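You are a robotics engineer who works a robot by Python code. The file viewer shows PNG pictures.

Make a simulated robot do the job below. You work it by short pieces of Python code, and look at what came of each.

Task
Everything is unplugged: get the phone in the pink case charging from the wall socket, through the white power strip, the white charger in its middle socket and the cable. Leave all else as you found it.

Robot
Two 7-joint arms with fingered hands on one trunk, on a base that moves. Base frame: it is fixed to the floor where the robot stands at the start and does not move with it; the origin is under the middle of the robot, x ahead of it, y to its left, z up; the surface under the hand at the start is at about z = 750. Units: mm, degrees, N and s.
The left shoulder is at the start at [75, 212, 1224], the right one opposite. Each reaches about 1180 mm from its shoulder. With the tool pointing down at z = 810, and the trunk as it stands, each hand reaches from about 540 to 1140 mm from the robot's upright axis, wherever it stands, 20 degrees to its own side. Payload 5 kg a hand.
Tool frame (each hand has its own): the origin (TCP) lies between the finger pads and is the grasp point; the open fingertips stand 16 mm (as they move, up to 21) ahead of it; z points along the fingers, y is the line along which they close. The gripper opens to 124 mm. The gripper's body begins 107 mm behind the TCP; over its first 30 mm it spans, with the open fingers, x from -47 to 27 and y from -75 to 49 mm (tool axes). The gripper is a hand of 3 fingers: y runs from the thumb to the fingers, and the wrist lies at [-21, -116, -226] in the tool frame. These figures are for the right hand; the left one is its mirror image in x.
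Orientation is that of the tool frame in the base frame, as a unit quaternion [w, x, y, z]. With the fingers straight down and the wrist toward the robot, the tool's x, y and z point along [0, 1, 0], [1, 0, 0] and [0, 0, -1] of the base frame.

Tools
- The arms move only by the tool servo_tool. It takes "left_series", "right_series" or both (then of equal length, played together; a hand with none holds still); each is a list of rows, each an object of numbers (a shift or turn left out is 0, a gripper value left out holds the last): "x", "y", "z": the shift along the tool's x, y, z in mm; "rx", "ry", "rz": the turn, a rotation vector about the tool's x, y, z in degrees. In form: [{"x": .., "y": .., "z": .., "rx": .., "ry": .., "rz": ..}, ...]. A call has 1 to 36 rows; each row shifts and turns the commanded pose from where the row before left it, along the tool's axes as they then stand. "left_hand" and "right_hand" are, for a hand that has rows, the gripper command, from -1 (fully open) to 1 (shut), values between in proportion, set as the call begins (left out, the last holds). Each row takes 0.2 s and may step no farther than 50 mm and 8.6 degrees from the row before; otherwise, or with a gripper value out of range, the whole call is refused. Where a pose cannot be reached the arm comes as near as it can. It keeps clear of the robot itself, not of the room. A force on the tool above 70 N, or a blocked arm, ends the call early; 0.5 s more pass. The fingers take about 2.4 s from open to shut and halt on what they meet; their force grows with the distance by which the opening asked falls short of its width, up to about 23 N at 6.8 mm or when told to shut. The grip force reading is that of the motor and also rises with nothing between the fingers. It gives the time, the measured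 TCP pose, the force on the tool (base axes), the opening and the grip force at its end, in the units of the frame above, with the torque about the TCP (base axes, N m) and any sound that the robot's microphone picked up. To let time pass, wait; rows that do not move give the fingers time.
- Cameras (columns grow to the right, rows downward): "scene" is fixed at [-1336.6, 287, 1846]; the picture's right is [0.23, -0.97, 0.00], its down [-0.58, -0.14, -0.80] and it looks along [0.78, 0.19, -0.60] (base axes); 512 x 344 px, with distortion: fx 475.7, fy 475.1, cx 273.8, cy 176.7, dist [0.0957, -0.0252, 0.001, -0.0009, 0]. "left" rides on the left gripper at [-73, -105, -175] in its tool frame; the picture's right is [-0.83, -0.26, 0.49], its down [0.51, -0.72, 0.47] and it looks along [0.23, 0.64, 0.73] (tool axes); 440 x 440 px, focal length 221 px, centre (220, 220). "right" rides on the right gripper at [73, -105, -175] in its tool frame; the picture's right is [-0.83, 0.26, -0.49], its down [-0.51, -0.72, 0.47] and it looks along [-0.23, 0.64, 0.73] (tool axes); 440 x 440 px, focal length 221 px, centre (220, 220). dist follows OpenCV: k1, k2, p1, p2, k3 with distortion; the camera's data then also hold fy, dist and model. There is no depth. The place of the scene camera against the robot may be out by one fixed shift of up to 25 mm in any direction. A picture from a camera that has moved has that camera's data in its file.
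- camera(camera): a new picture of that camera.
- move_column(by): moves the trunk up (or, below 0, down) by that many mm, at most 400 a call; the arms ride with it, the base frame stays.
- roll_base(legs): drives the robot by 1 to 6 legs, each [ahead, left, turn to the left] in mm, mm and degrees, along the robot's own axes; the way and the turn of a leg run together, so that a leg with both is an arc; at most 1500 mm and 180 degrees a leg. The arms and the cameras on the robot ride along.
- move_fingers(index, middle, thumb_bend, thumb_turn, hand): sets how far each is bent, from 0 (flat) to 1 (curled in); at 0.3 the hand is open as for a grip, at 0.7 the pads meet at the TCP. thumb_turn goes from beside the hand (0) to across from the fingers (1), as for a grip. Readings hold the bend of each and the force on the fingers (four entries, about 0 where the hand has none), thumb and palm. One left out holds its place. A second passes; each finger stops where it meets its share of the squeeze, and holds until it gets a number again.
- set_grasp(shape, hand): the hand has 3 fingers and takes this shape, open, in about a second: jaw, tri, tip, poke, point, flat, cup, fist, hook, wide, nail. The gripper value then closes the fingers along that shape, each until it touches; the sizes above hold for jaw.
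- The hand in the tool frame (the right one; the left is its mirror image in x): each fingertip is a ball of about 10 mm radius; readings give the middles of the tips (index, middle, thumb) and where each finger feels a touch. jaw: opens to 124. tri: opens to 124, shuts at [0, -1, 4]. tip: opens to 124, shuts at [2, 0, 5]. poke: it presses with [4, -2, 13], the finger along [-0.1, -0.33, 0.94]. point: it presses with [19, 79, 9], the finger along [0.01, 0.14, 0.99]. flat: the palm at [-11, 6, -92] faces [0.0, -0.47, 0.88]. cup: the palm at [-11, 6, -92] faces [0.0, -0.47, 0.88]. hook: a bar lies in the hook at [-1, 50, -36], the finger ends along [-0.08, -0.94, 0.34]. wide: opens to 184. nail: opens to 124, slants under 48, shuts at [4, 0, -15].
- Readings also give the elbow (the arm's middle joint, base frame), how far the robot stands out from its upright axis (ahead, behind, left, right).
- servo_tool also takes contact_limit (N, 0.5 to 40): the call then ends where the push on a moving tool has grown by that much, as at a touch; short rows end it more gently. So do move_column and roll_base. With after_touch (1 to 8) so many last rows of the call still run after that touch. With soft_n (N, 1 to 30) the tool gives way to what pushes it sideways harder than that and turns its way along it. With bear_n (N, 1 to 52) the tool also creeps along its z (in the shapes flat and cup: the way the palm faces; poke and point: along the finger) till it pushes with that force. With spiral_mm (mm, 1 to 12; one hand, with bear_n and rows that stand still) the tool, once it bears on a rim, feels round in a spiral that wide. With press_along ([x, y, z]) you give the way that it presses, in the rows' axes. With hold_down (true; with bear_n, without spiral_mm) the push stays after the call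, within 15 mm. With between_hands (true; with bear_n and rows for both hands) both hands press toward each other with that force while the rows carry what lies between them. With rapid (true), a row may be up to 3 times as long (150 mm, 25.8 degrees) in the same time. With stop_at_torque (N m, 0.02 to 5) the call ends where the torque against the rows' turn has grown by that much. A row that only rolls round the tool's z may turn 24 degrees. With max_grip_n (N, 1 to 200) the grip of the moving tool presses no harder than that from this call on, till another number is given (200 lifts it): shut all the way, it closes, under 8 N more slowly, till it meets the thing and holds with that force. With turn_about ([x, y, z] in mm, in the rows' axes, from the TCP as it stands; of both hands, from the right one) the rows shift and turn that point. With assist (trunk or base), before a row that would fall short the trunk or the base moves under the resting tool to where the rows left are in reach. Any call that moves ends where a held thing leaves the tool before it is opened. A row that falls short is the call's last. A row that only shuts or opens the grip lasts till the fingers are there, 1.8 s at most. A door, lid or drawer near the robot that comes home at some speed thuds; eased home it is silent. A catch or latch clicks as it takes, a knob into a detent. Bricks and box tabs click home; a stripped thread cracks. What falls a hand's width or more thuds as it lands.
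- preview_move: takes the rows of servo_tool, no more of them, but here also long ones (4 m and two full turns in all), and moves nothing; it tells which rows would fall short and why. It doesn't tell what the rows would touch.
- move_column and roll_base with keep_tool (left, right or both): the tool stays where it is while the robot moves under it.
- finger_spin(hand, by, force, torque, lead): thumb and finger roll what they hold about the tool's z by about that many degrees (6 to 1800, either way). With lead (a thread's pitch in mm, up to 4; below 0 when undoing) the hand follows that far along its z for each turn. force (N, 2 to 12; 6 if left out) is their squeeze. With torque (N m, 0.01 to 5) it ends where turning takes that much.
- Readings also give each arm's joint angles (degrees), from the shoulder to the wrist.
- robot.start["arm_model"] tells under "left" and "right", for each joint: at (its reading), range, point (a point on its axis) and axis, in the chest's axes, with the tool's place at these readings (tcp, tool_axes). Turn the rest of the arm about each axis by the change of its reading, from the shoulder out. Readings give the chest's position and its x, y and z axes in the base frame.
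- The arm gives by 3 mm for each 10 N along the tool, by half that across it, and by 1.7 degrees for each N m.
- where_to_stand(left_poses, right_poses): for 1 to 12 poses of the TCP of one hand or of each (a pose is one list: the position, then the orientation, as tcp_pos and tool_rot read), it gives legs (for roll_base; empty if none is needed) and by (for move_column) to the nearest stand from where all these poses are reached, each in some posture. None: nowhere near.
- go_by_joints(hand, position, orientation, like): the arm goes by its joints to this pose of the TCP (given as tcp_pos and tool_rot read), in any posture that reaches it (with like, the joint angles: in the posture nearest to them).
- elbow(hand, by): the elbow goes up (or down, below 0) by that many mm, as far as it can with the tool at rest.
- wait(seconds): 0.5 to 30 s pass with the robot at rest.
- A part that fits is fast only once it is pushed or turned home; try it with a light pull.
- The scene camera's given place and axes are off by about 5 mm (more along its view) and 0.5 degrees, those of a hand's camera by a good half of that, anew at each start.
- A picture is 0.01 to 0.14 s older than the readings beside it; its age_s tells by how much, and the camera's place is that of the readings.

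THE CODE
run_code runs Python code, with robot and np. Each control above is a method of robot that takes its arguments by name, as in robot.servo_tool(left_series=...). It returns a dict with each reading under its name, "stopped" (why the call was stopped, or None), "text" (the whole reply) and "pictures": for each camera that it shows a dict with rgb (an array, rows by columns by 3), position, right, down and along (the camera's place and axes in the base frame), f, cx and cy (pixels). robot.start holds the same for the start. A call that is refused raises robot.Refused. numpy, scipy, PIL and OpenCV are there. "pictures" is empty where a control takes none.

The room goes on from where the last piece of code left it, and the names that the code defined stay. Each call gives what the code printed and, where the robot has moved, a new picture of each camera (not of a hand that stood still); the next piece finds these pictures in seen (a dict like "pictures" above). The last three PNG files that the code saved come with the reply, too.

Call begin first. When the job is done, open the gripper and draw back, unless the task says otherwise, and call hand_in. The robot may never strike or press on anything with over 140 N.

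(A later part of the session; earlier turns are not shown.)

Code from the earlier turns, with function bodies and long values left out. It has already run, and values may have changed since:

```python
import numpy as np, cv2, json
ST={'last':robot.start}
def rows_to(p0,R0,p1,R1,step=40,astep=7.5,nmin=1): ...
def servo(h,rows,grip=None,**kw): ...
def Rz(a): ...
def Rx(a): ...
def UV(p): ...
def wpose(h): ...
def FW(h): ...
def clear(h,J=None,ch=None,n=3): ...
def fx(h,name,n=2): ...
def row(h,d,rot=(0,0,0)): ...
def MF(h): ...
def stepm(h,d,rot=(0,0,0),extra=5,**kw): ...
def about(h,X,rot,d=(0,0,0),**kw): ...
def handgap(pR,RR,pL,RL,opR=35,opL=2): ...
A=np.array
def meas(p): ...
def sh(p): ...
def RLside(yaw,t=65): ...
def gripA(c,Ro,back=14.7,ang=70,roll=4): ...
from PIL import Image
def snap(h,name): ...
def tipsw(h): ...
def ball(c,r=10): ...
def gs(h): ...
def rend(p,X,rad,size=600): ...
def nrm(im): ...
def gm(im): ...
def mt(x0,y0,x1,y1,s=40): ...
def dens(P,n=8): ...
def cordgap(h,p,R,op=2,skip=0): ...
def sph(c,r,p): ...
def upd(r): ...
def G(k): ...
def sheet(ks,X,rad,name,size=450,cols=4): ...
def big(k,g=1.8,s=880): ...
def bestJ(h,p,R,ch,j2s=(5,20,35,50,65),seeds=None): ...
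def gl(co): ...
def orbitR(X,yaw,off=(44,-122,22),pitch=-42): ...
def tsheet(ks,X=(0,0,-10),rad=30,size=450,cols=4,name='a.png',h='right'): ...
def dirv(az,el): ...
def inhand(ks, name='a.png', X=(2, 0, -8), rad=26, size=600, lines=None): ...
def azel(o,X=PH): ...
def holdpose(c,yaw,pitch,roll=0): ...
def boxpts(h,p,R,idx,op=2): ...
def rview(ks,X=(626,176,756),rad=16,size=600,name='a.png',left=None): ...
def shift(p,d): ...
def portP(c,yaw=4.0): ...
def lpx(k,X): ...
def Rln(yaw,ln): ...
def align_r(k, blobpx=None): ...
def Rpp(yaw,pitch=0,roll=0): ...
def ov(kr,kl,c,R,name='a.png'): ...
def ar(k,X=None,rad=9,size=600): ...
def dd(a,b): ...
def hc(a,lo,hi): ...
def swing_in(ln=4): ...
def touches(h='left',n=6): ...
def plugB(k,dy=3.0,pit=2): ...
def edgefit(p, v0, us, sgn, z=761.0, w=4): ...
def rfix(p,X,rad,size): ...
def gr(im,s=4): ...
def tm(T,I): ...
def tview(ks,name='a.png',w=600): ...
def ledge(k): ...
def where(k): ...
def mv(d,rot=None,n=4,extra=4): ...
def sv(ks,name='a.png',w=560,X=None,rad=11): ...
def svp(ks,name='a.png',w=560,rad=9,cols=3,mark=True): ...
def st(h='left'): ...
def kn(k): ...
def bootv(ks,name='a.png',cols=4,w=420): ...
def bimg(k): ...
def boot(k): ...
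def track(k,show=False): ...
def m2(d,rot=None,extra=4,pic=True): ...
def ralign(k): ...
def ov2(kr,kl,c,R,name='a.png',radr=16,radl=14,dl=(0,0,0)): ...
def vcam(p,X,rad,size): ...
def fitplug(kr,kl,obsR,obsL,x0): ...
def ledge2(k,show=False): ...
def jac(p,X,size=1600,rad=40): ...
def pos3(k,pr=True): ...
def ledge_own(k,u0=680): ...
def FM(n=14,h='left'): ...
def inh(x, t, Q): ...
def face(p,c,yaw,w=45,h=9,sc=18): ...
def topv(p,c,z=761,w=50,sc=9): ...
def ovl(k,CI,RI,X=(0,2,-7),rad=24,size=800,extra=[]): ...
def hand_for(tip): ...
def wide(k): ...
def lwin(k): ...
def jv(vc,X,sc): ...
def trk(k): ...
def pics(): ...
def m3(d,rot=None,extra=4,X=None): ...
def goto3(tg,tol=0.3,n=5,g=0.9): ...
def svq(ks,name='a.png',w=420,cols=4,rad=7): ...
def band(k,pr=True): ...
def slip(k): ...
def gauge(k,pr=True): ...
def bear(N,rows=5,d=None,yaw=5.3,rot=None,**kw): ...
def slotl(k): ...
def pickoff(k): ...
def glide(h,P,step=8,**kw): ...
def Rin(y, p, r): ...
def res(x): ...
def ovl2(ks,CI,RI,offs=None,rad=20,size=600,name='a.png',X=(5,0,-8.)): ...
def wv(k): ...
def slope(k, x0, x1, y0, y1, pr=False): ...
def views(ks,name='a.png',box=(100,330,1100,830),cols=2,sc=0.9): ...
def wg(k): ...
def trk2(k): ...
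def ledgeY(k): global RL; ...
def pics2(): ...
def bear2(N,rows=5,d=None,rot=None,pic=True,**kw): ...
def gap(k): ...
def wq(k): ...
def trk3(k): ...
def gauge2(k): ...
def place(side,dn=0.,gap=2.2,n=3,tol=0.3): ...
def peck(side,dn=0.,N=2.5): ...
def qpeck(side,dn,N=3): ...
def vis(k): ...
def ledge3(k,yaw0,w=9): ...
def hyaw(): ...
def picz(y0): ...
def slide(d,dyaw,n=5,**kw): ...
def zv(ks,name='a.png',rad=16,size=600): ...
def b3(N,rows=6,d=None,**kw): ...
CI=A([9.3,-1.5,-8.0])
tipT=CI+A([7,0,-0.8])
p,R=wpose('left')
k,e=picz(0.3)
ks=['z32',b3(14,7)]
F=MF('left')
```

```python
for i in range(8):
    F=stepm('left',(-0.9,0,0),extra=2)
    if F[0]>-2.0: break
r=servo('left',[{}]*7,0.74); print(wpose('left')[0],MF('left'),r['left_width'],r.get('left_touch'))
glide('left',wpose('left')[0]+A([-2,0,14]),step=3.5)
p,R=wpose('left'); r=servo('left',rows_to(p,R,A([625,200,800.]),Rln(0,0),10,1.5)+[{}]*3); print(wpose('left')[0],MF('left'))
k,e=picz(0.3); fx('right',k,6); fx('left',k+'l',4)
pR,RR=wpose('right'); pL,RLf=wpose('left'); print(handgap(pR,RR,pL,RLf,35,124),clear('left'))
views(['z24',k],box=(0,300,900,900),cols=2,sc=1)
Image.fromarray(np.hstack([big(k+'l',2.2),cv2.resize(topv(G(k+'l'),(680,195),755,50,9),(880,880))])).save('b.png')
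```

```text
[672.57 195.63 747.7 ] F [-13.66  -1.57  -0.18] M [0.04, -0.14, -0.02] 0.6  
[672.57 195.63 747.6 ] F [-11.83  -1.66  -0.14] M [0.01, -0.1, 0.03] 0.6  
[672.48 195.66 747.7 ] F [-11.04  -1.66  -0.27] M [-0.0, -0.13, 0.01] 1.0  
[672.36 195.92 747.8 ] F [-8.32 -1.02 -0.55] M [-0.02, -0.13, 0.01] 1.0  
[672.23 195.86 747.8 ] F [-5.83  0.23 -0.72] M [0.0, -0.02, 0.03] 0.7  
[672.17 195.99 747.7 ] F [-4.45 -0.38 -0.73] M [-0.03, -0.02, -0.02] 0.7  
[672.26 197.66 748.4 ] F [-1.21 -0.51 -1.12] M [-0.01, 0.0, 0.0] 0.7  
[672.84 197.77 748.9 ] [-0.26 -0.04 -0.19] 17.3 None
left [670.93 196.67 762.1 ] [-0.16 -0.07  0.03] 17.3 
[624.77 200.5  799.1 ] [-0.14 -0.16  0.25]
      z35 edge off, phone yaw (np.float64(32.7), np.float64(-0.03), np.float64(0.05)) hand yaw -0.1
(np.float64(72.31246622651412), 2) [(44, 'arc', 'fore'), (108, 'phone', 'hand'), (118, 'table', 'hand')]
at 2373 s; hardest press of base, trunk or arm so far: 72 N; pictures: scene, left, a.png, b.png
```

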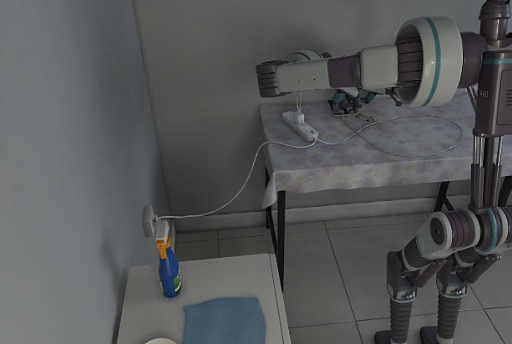

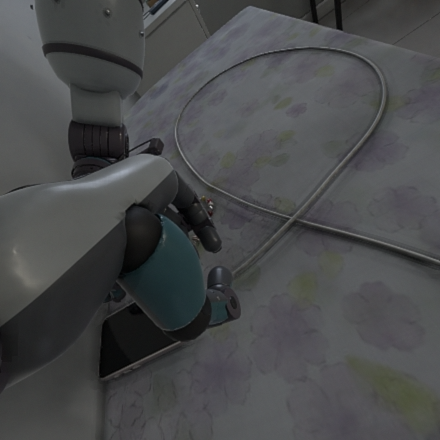

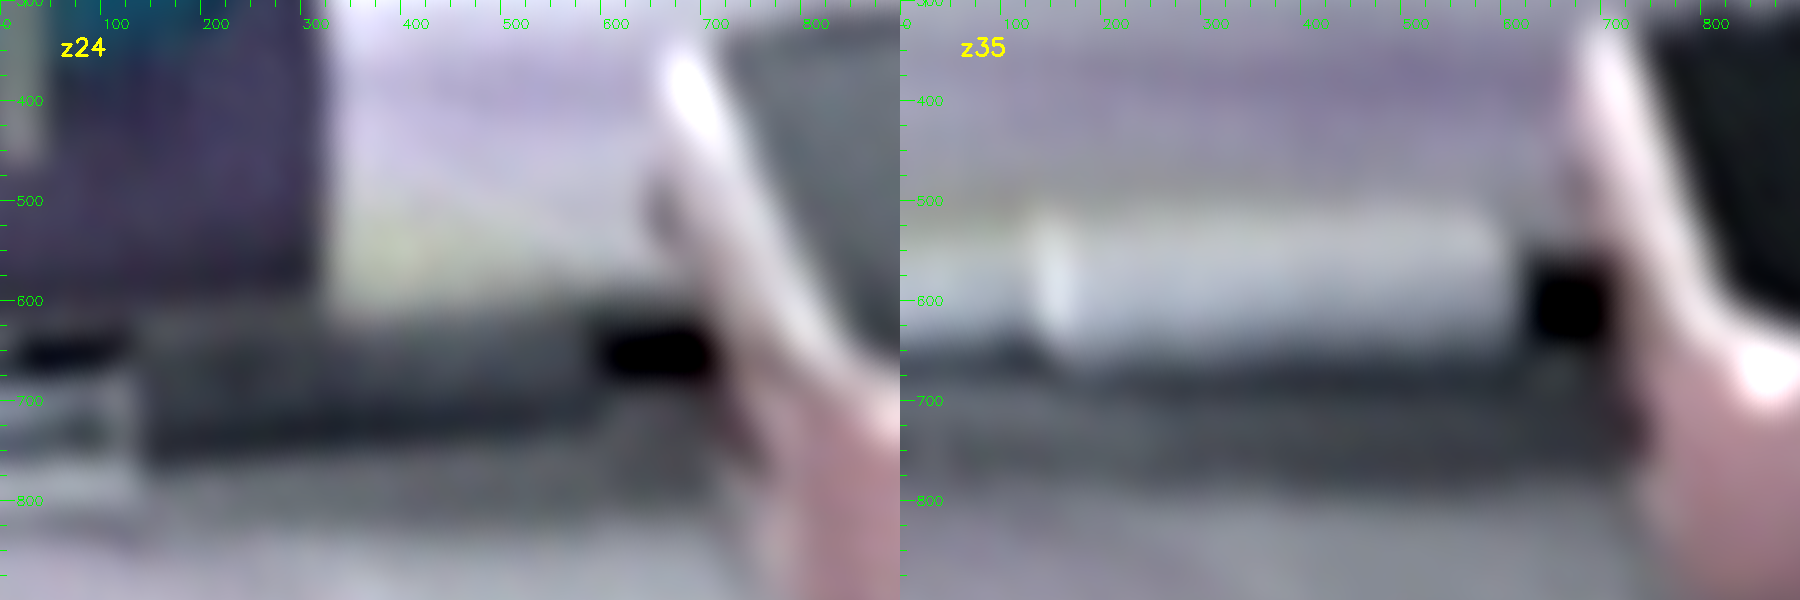

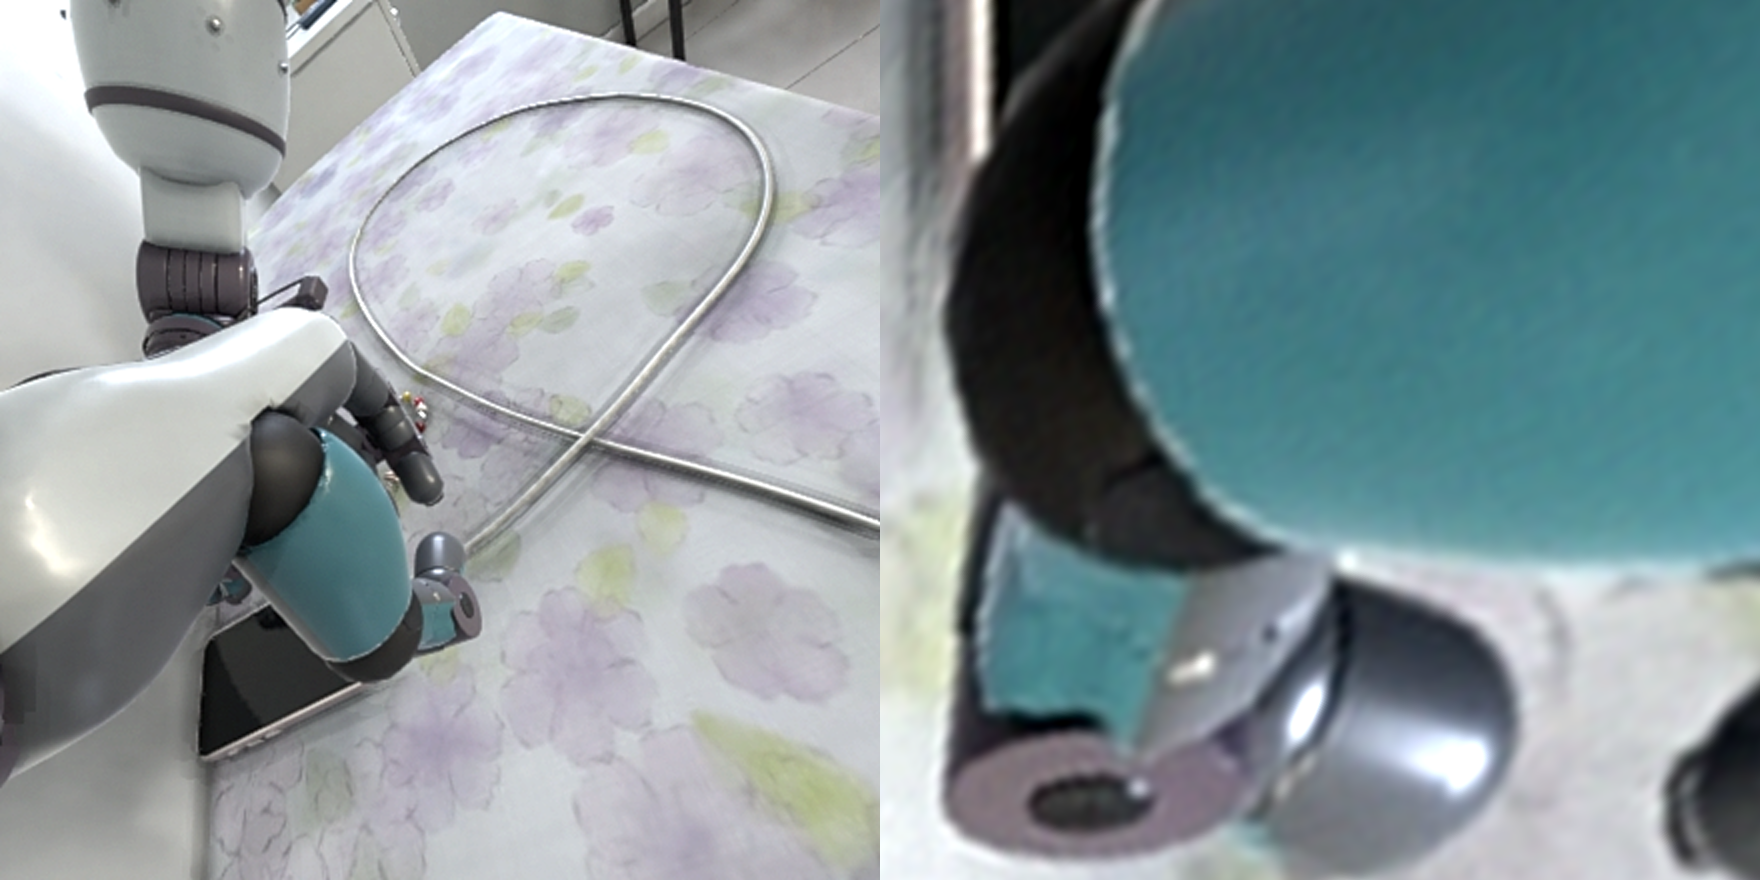

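```python
r=upd(robot.set_grasp(shape='tip',hand='left')); print(r['left_width'],r['left_fingertips'])
for g in [0.5,0.75,0.9,0.95]:
    r=servo('left',[{}]*7,g); print(g,r['left_width'],r['left_fingertips'],r.get('left_touch'))
fx('right','z36',3); fx('left','z36l',3); print(wpose('left'))
Image.fromarray(np.hstack([nrm(rend(G('z36'),(640,198,785),60,880)[0]),big('z36l',2.2)])).save('a.png')
```

```text
112.9 [[-1.2, 69.3, 3.8], [12.4, -3.2, -56.7], [-2.0, -70.2, 3.0]]
0.5 31.9 [[-2.8, 24.8, 4.8], [12.4, -3.2, -56.7], [0.1, -27.3, 2.8]] None
0.75 14.9 [[-3.3, 16.9, 5.3], [12.4, -3.2, -56.7], [-0.4, -17.9, 3.8]] None
0.9 4.4 [[-3.4, 13.1, 6.2], [13.3, -4.3, -55.7], [-0.3, -13.6, 3.6]] None
0.95 2.3 [[-3.7, 11.9, 6.0], [13.3, -4.3, -55.7], [-0.1, -12.0, 3.8]] None
(array([624.55, 200.47, 799.3 ]), array([[ 1.  , -0.  , -0.01],
       [-0.  , -1.  ,  0.  ],
       [-0.01, -0.  , -1.  ]]))
at 2384 s; hardest press of base, trunk or arm so far: 72 N; pictures: scene, left, a.png
```

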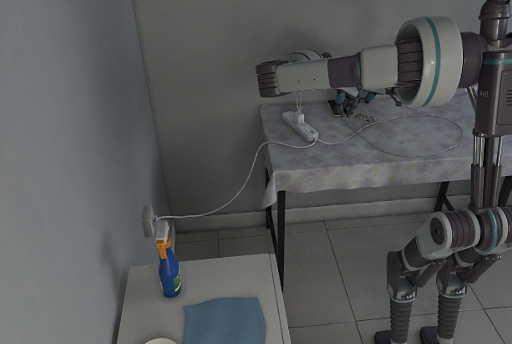

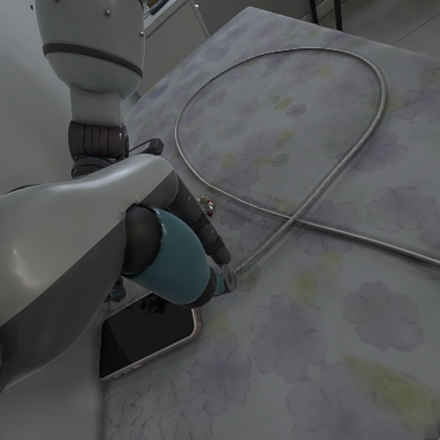

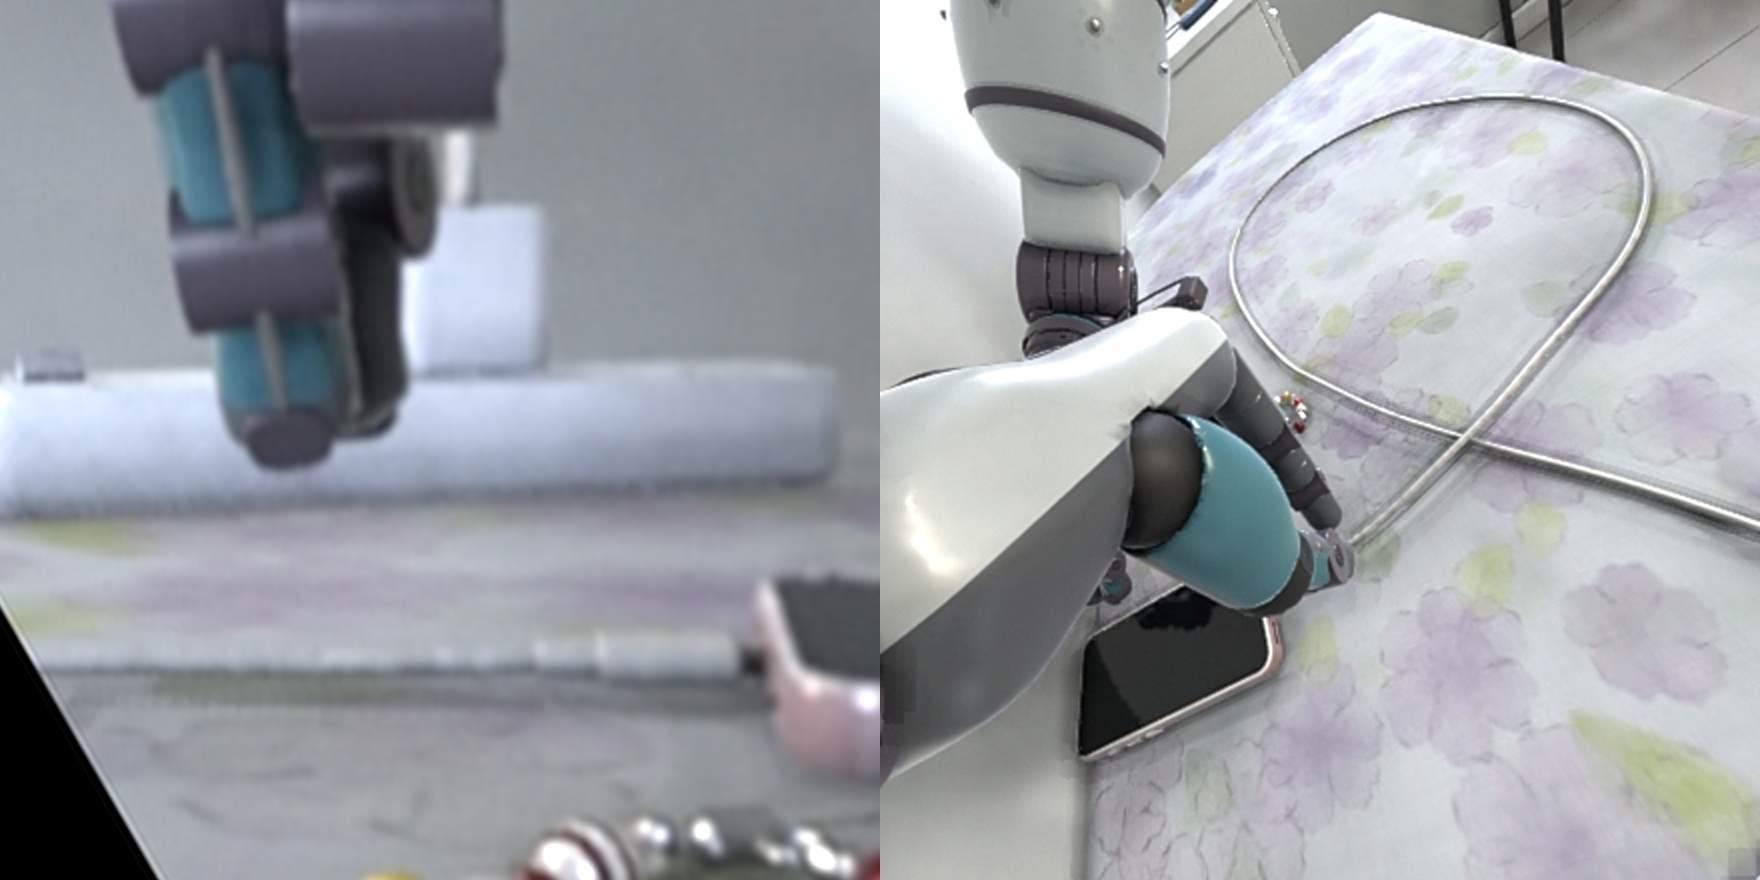

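```python
r=servo('left',[{}]*6,0.74); print(r['left_width'],r['left_fingertips'])
Rf=Rz(7.0)@Rx(-4.5)@Rln(0,0); mid=A([-1.9,-0.3,4.9])
tg=A([651,198.2,768.])-Rf@mid
p,R=wpose('left'); r=servo('left',rows_to(p,R,tg+A([0,0,8]),Rf,8,1.5)+[{}]*2); print(wpose('left')[0],tipsw('left'),handgap(*wpose('right'),*wpose('left'),35,15),clear('left'))
r=servo('left',[row('left',(0,0,-1.5))]*14,contact_limit=3); print(wpose('left')[0],FW('left'),r['stopped'],tipsw('left'),r.get('left_touch'))
k,e=picz(0.3)
Image.fromarray(np.hstack([nrm(rend(G(k),(660,198,760),35,800)[0]),topv(G(k+'l'),(655,198),755,40,10)])).save('a.png')
```

```text
12.8 [[-1.8, 18.3, 6.1], [13.3, -4.3, -55.7], [-0.2, -19.0, 4.4]]
[653.94 198.61 782.3 ] [array([654.44, 179.79, 777.74]), array([665.83, 209.05, 837.51]), array([651.53, 217.02, 776.33])] (np.float64(54.9468849411598), 4) [(16, 'arc', 'fore'), (89, 'phone', 'hand'), (99, 'table', 'hand')]
[654.32 199.32 768.2 ] [0.26 0.12 1.6 ] stopped in row 12 (left hand): the force on the tool changed by as much as was asked; the commanded pose now lies on the row's line, as far along as the tool got [array([654.82, 180.51, 763.61]), array([666.08, 209.67, 823.45]), array([651.91, 217.75, 762.26])] None
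      z36 edge off, phone yaw (np.float64(32.2), np.float64(-0.0), np.float64(0.04)) hand yaw 6.9
at 2390 s; hardest press of base, trunk or arm so far: 72 N; pictures: scene, left, a.png
```

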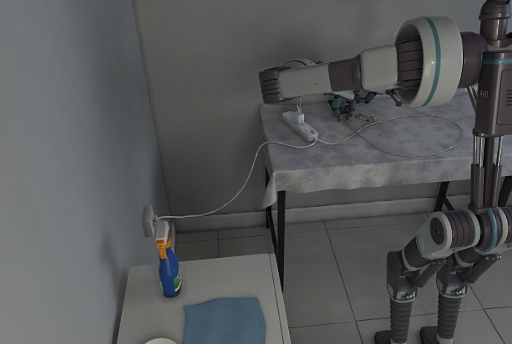

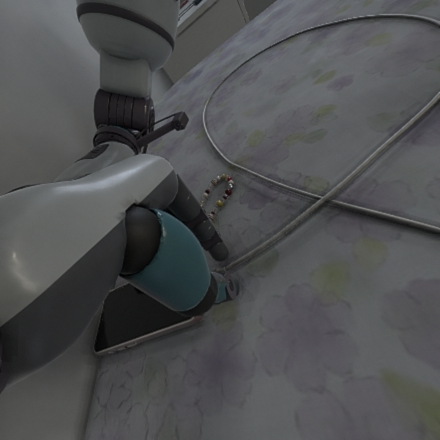

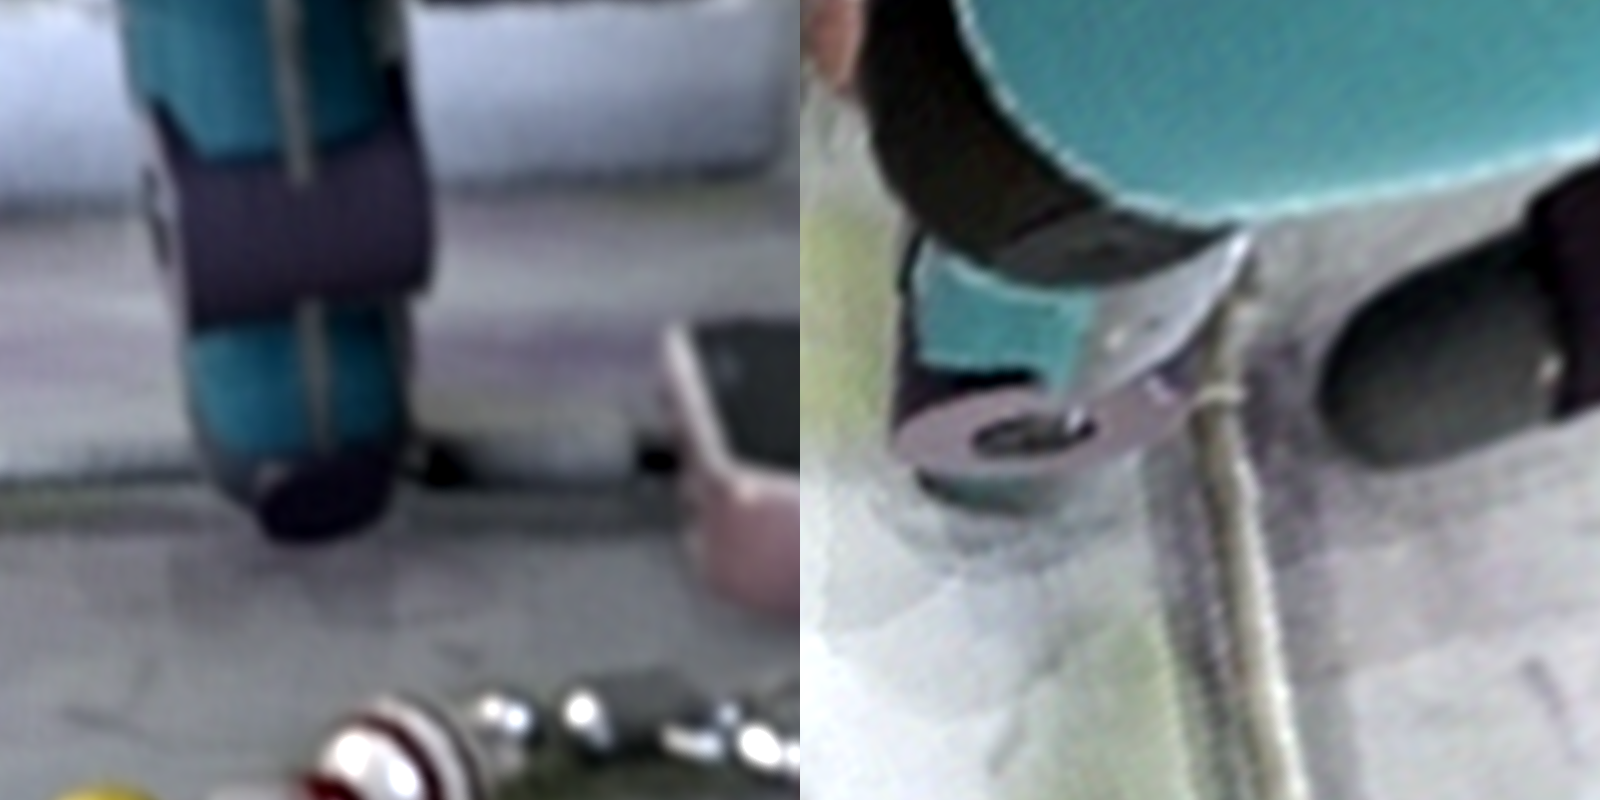

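```python
glide('left',wpose('left')[0]+A([-4,0,12]),step=4); glide('left',(625,200,800),step=10)
r=upd(robot.set_grasp(shape='nail',hand='left')); print(r['left_width'])
for g in [0.5,0.74]:
    r=servo('left',[{}]*8,g,max_grip_n=10); print(g,r['left_width'],r['left_fingertips'])
Rf=Rz(7.5)@Rx(-3.)@Rln(0,1); mid=A([-4.3,-1.5,-15.])
tg=A([650.5,197.2,768.])-Rf@mid
p,R=wpose('left'); r=servo('left',rows_to(p,R,tg+A([0,0,10]),Rf,8,1.5)+[{}]*2); print(wpose('left')[0],tipsw('left'),handgap(*wpose('right'),*wpose('left'),35,15),clear('left'))
glide('left',tg,step=4)
k,e=picz(0.3)
Image.fromarray(np.hstack([nrm(rend(G(k),(660,198,760),35,800)[0]),topv(G(k+'l'),(655,198),755,40,10)])).save('a.png'); print(tipsw('left'))
```

```text
left [649.43 198.8  780.2 ] [ 0.27  0.08 -0.14] 13.1 
left [625.94 200.49 799.9 ] [-0.03 -0.1   0.25] 13.1 
118.2
0.5 31.6 [[-3.6, 25.6, -14.7], [13.5, -3.3, -56.7], [-3.5, -25.9, -16.9]]
0.74 16.2 [[-5.8, 17.9, -15.5], [13.5, -3.3, -56.7], [-3.0, -19.1, -15.6]]
[653.41 194.01 763.4 ] [array([650.16, 176.39, 779.93]), array([666.94, 202.16, 819.6 ]), array([648.09, 213.39, 778.01])] (np.float64(45.169879024297956), 4) [(5, 'arc', 'fore'), (70, 'phone', 'hand'), (80, 'table', 'hand')]
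left [655.62 196.81 753.  ] [ 0.03  0.03 -0.3 ] 16.2 
      z37 edge off, phone yaw (np.float64(34.72), np.float64(-0.08), np.float64(0.04)) hand yaw 7.4
[array([652.34, 179.23, 769.57]), array([669.18, 205.05, 809.18]), array([650.35, 216.23, 767.57])]
at 2404 s; hardest press of base, trunk or arm so far: 72 N; pictures: scene, left, a.png
```

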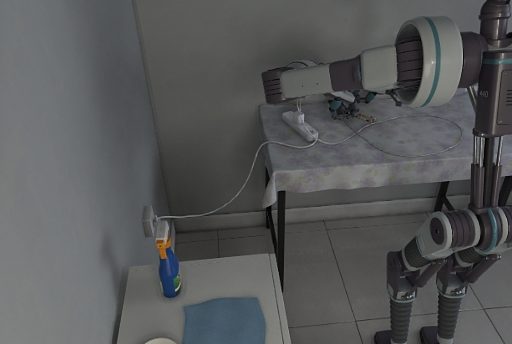

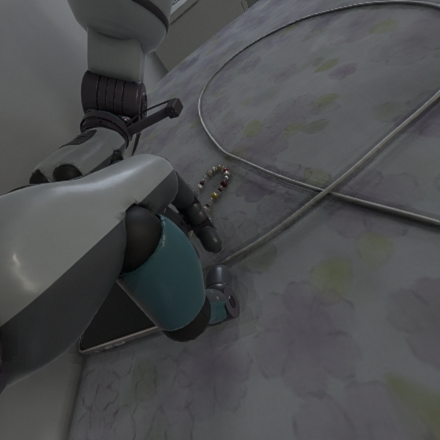

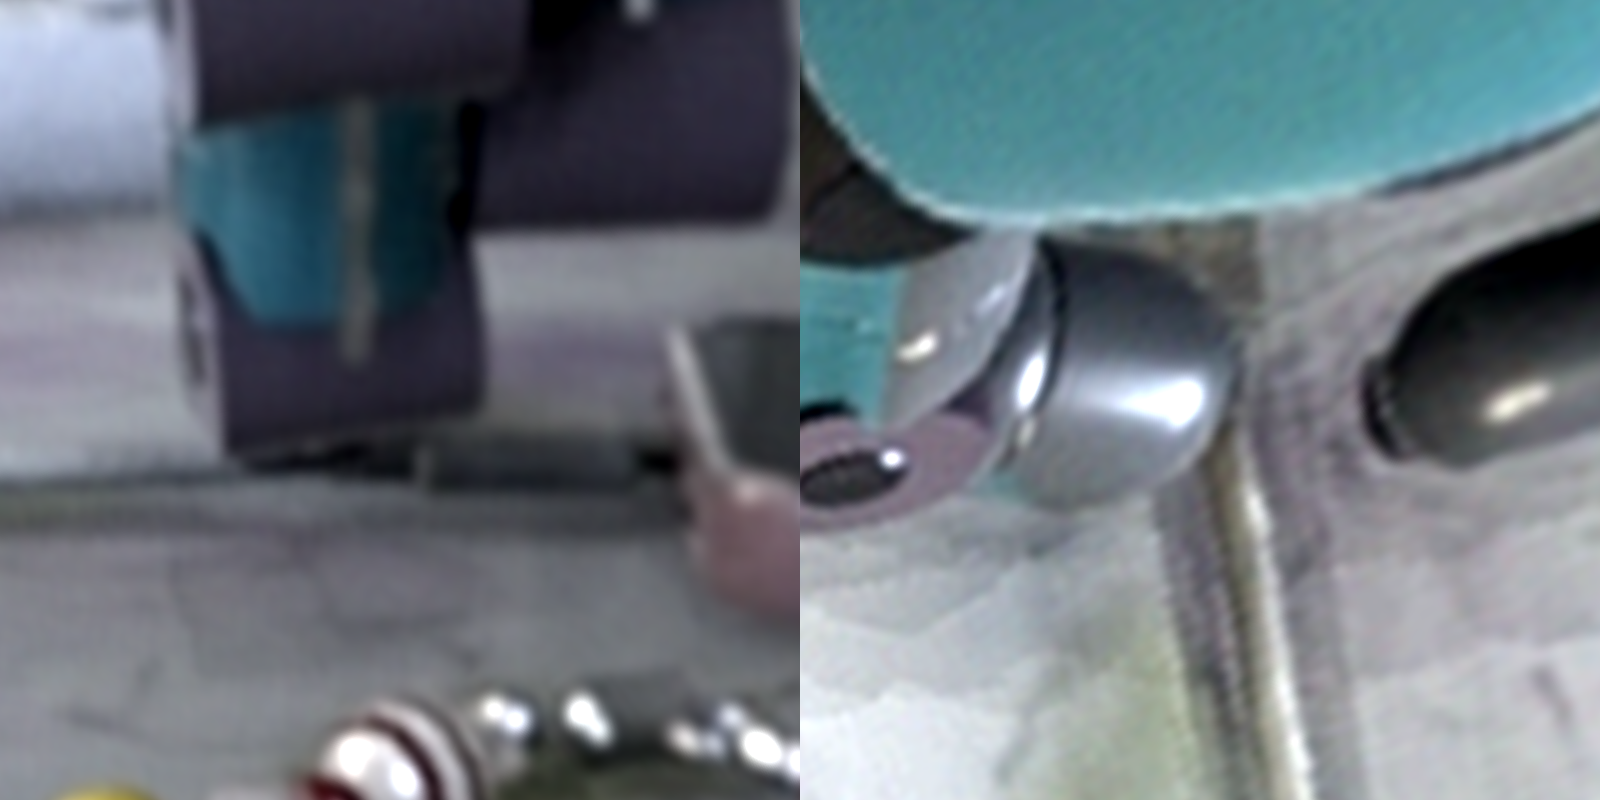

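```python
stepm('left',(0,-1.3,-3),extra=3)
for i in range(10):
    F=stepm('left',(0,0,-0.9),extra=2)
    if F[2]>1.2: break
print(tipsw('left'))
for g in [0.86,0.94]:
    r=servo('left',[{}]*6,g,max_grip_n=8); print(g,r['left_width'],MF('left'),UV(r['left_moment']),r.get('left_touch'),tipsw('left'))
k,e=picz(0.3)
Image.fromarray(np.hstack([nrm(rend(G(k),(660,198,760),35,800)[0]),topv(G(k+'l'),(655,198),755,40,10)])).save('a.png')
```

```text
[654.81 196.05 749.  ] F [ 0.16 -0.48  0.02] M [0.0, 0.01, -0.03] 16.2  
[656.54 194.98 749.1 ] F [-0.48 -0.17  0.01] M [-0.0, -0.01, -0.03] 16.2  
[654.26 194.87 747.5 ] F [0.08 0.07 0.1 ] M [-0.02, -0.02, -0.03] 16.2  
[656.83 194.33 747.7 ] F [-0.44  0.41 -0.14] M [-0.01, 0.0, 0.02] 16.2  
[654.74 194.15 747.4 ] F [-0.01 -0.01 -0.03] M [-0.0, -0.01, 0.04] 16.2  
[654.88 194.53 745.6 ] F [ 0.32 -0.06  0.58] M [-0.03, -0.04, 0.02] 16.2  
[656.92 194.84 744.9 ] F [-0.16 -0.4   0.97] M [-0.02, -0.02, 0.01] 17.1  
[656.88 194.74 744.9 ] F [ 0.08 -0.4   2.57] M [0.04, -0.01, -0.01] 17.2  
[array([653.66, 177.09, 761.4 ]), array([670.51, 202.77, 801.09]), array([651.24, 213.91, 760.88])]
0.86 8.6 [ 0.11 -0.2   2.06] [0.02 0.02 0.01] None [array([651.8 , 181.66, 759.29]), array([666.44, 204.64, 799.86]), array([651.52, 209.76, 760.61])]
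0.94 2.9 [-0.3   0.3   2.39] [ 0.03  0.01 -0.03] None [array([650.46, 184.85, 759.14]), array([666.59, 204.83, 804.08]), array([651.03, 205.6 , 760.63])]
      z38 edge off, phone yaw (np.float64(34.64), np.float64(0.32), np.float64(0.06)) hand yaw 7.4
at 2416 s; hardest press of base, trunk or arm so far: 72 N; pictures: scene, left, a.png
```

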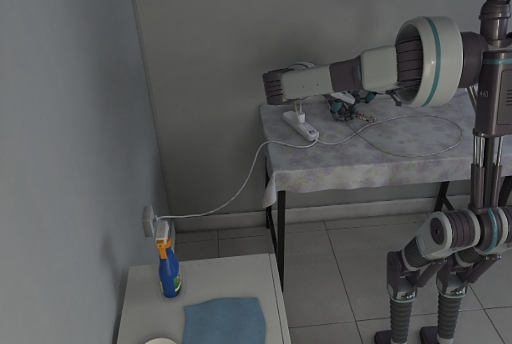

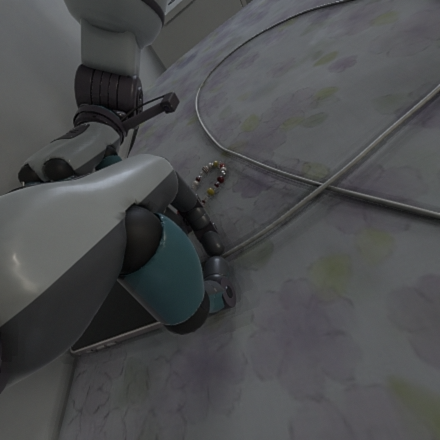

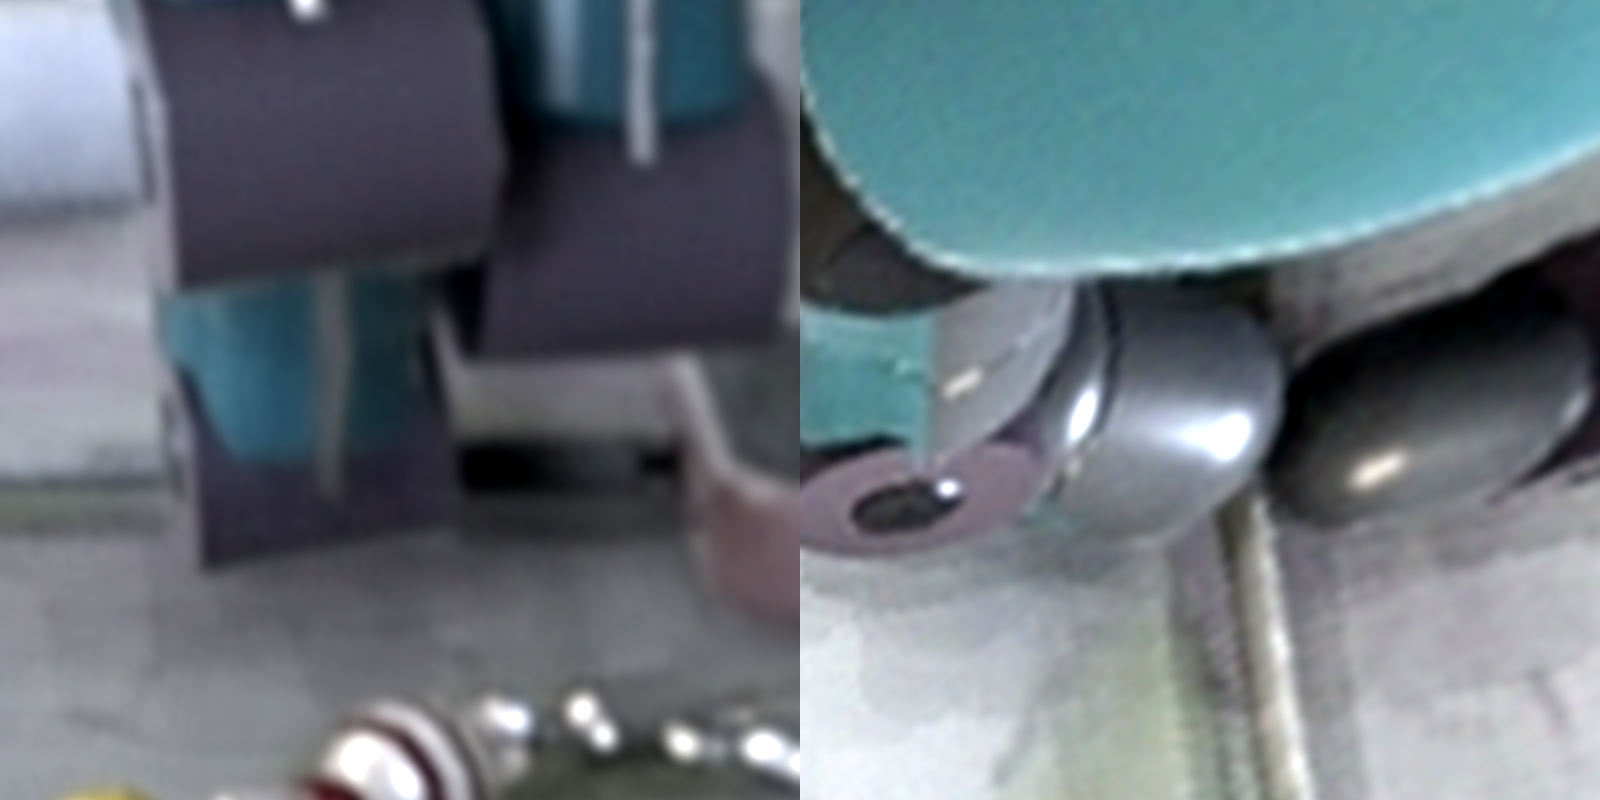

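```python
stepm('left',(0,1.0,0.5),extra=3)
r=servo('left',[row('left',(1.0,0,0))]*9,max_grip_n=23,contact_limit=3); print(wpose('left')[0],FW('left'),r['stopped'],r['left_width'],r.get('left_touch'),tipsw('left'))
k,e=picz(0.3); ks=[k]
ks.append(b3(5,6)); print(tipsw('left'),UV(ST['last']['left_moment']))
views(['z35']+ks,box=(200,300,1000,900),cols=3,sc=0.75)
```

```text
[655.23 194.61 744.6 ] F [-0.35 -0.49  0.99] M [0.01, -0.0, 0.0] 2.4  
[657.89 197.46 746.5 ] [ 0.47 -0.17  0.2 ] stopped in row 5 (left hand): the held thing left the tool; the commanded pose is now the measured one 3.7 None [array([652.6 , 185.71, 760.9 ]), array([669.38, 205.73, 802.93]), array([653.39, 211.07, 763.15])]
      z39 edge off, phone yaw (np.float64(33.42), np.float64(0.18), np.float64(0.07)) hand yaw 7.4
bear 5 [662.53 195.31 745.7 ] F along/side/up [-1.28  0.34  1.76] 3.8 
      z40 edge off, phone yaw (np.float64(33.68), np.float64(0.13), np.float64(0.06)) hand yaw 7.4
       [[0.0, 5.9, -11.8], None, [0.2, -3.8, -12.1]] [-2.74  0.38  1.9 ]
[array([657.24, 183.55, 760.1 ]), array([674.02, 203.57, 802.13]), array([658.63, 208.02, 760.99])] [ 0.02 -0.02 -0.02]
at 2422 s; hardest press of base, trunk or arm so far: 72 N; pictures: scene, left, a.png
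```

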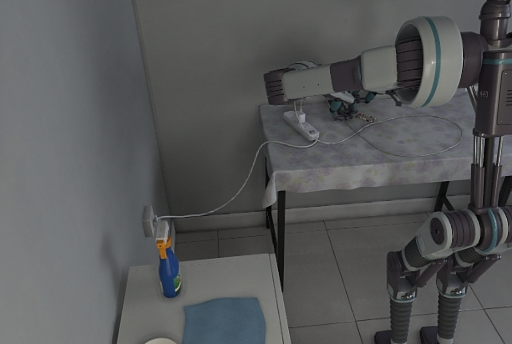

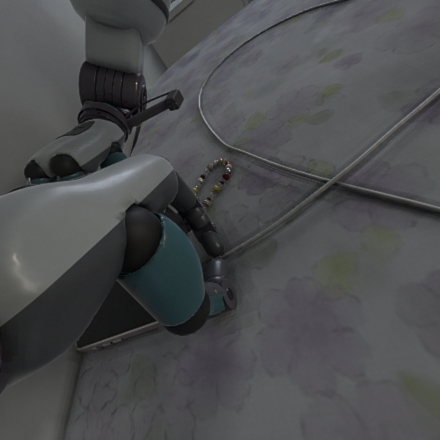

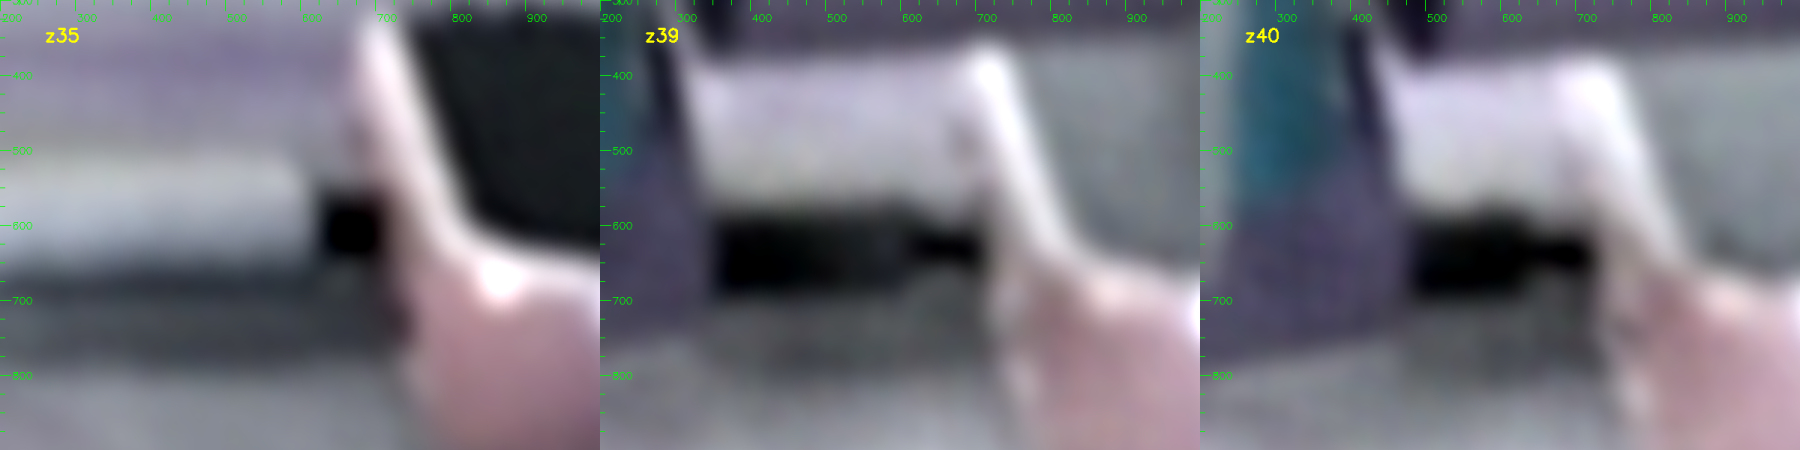

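```python
ks=['z40',b3(10,6)]; print(tipsw('left'),UV(ST['last']['left_moment']))
F=MF('left')
if abs(F[1])<2.5 and abs(F[2])<4 and not ST['last']['stopped']: ks.append(b3(15,6)); print(tipsw('left'),UV(ST['last']['left_moment']))
views(ks,box=(200,300,1000,900),cols=3,sc=0.75)
```

```text
bear 10 [670.31 197.   746.4 ] F along/side/up [-1.93 -0.14  1.5 ] 3.7 
      z41 edge off, phone yaw (np.float64(33.96), np.float64(0.24), np.float64(0.05)) hand yaw 7.4
       [[-4.4, 4.6, -10.3], None, [-3.5, -4.5, -10.6]] [-1.51  1.1   2.7 ]
[array([665.04, 185.25, 760.81]), array([681.91, 205.26, 802.81]), array([666.12, 210.7 , 762.15])] [-0.01  0.01  0.01]
bear 15 [679.72 196.49 747.1 ] F along/side/up [-5.57  1.08  2.81] 4.0 
      z42 edge off, phone yaw (np.float64(33.45), np.float64(0.42), np.float64(0.06)) hand yaw 7.0
       [[3.2, 23.7, -14.0], None, [-2.0, -5.7, -10.6]] [-13.16   1.05   4.3 ]
[array([674.33, 184.83, 761.54]), array([691.17, 204.92, 803.51]), array([675.55, 210.28, 762.77])] [-0.01 -0.18 -0.29]
at 2425 s; hardest press of base, trunk or arm so far: 72 N; pictures: scene, left, a.png
```

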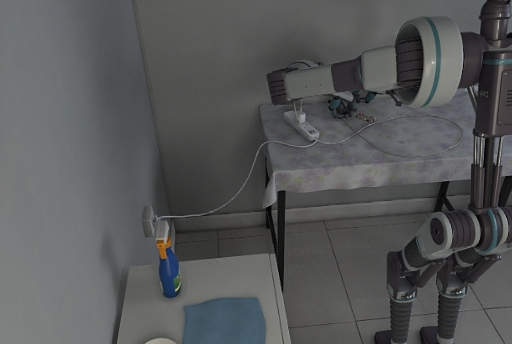

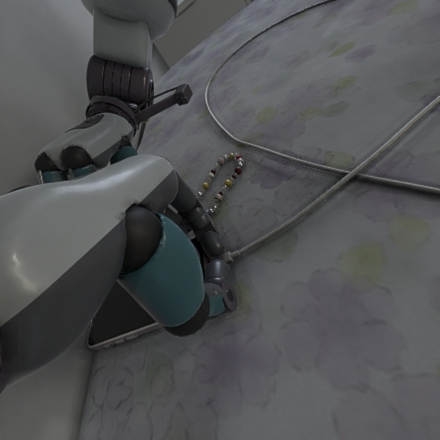

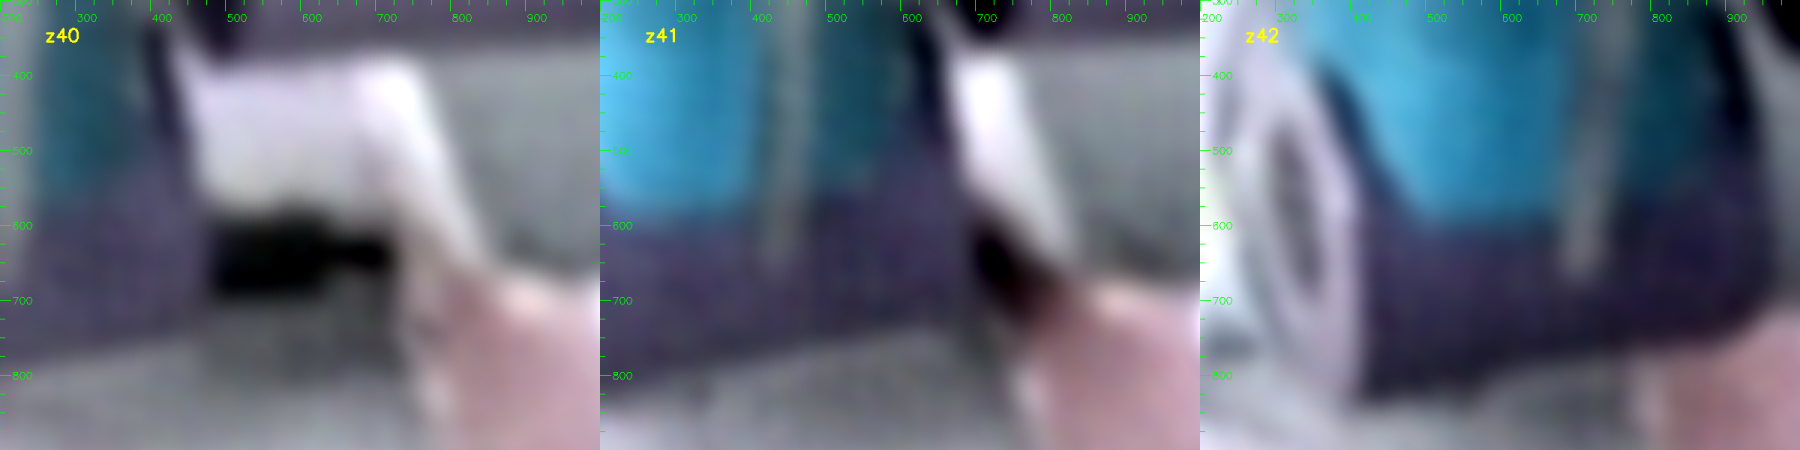

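```python
stepm('left',(-3,0,0),extra=2)
r=servo('left',[{}]*6,0.78); print(wpose('left')[0],MF('left'),r['left_width'],r.get('left_touch'))
glide('left',(661.0,195.8,747.0),step=4)
k,e=picz(0.3)
Image.fromarray(np.hstack([nrm(rend(G(k),(668,198,758),25,800)[0]),topv(G(k+'l'),(660,198),755,40,10)])).save('a.png'); print(tipsw('left'))
```

```text
[679.42 196.82 747.3 ] F [-5.77  0.16  3.24] M [-0.06, -0.06, -0.11] 4.0  
[677.64 196.63 747.  ] [-0.99  0.05  0.49] 13.7 [[4.2, 26.3, -13.7], None, None]
left [662.   196.47 745.9 ] [0.21 0.07 0.1 ] 14.0 
      z43 edge off, phone yaw (np.float64(33.29), np.float64(0.56), np.float64(0.07)) hand yaw 7.2
[array([659.95, 179.57, 761.28]), array([673.41, 204.83, 802.33]), array([657.31, 214.84, 762.45])]
at 2431 s; hardest press of base, trunk or arm so far: 72 N; pictures: scene, left, a.png
```

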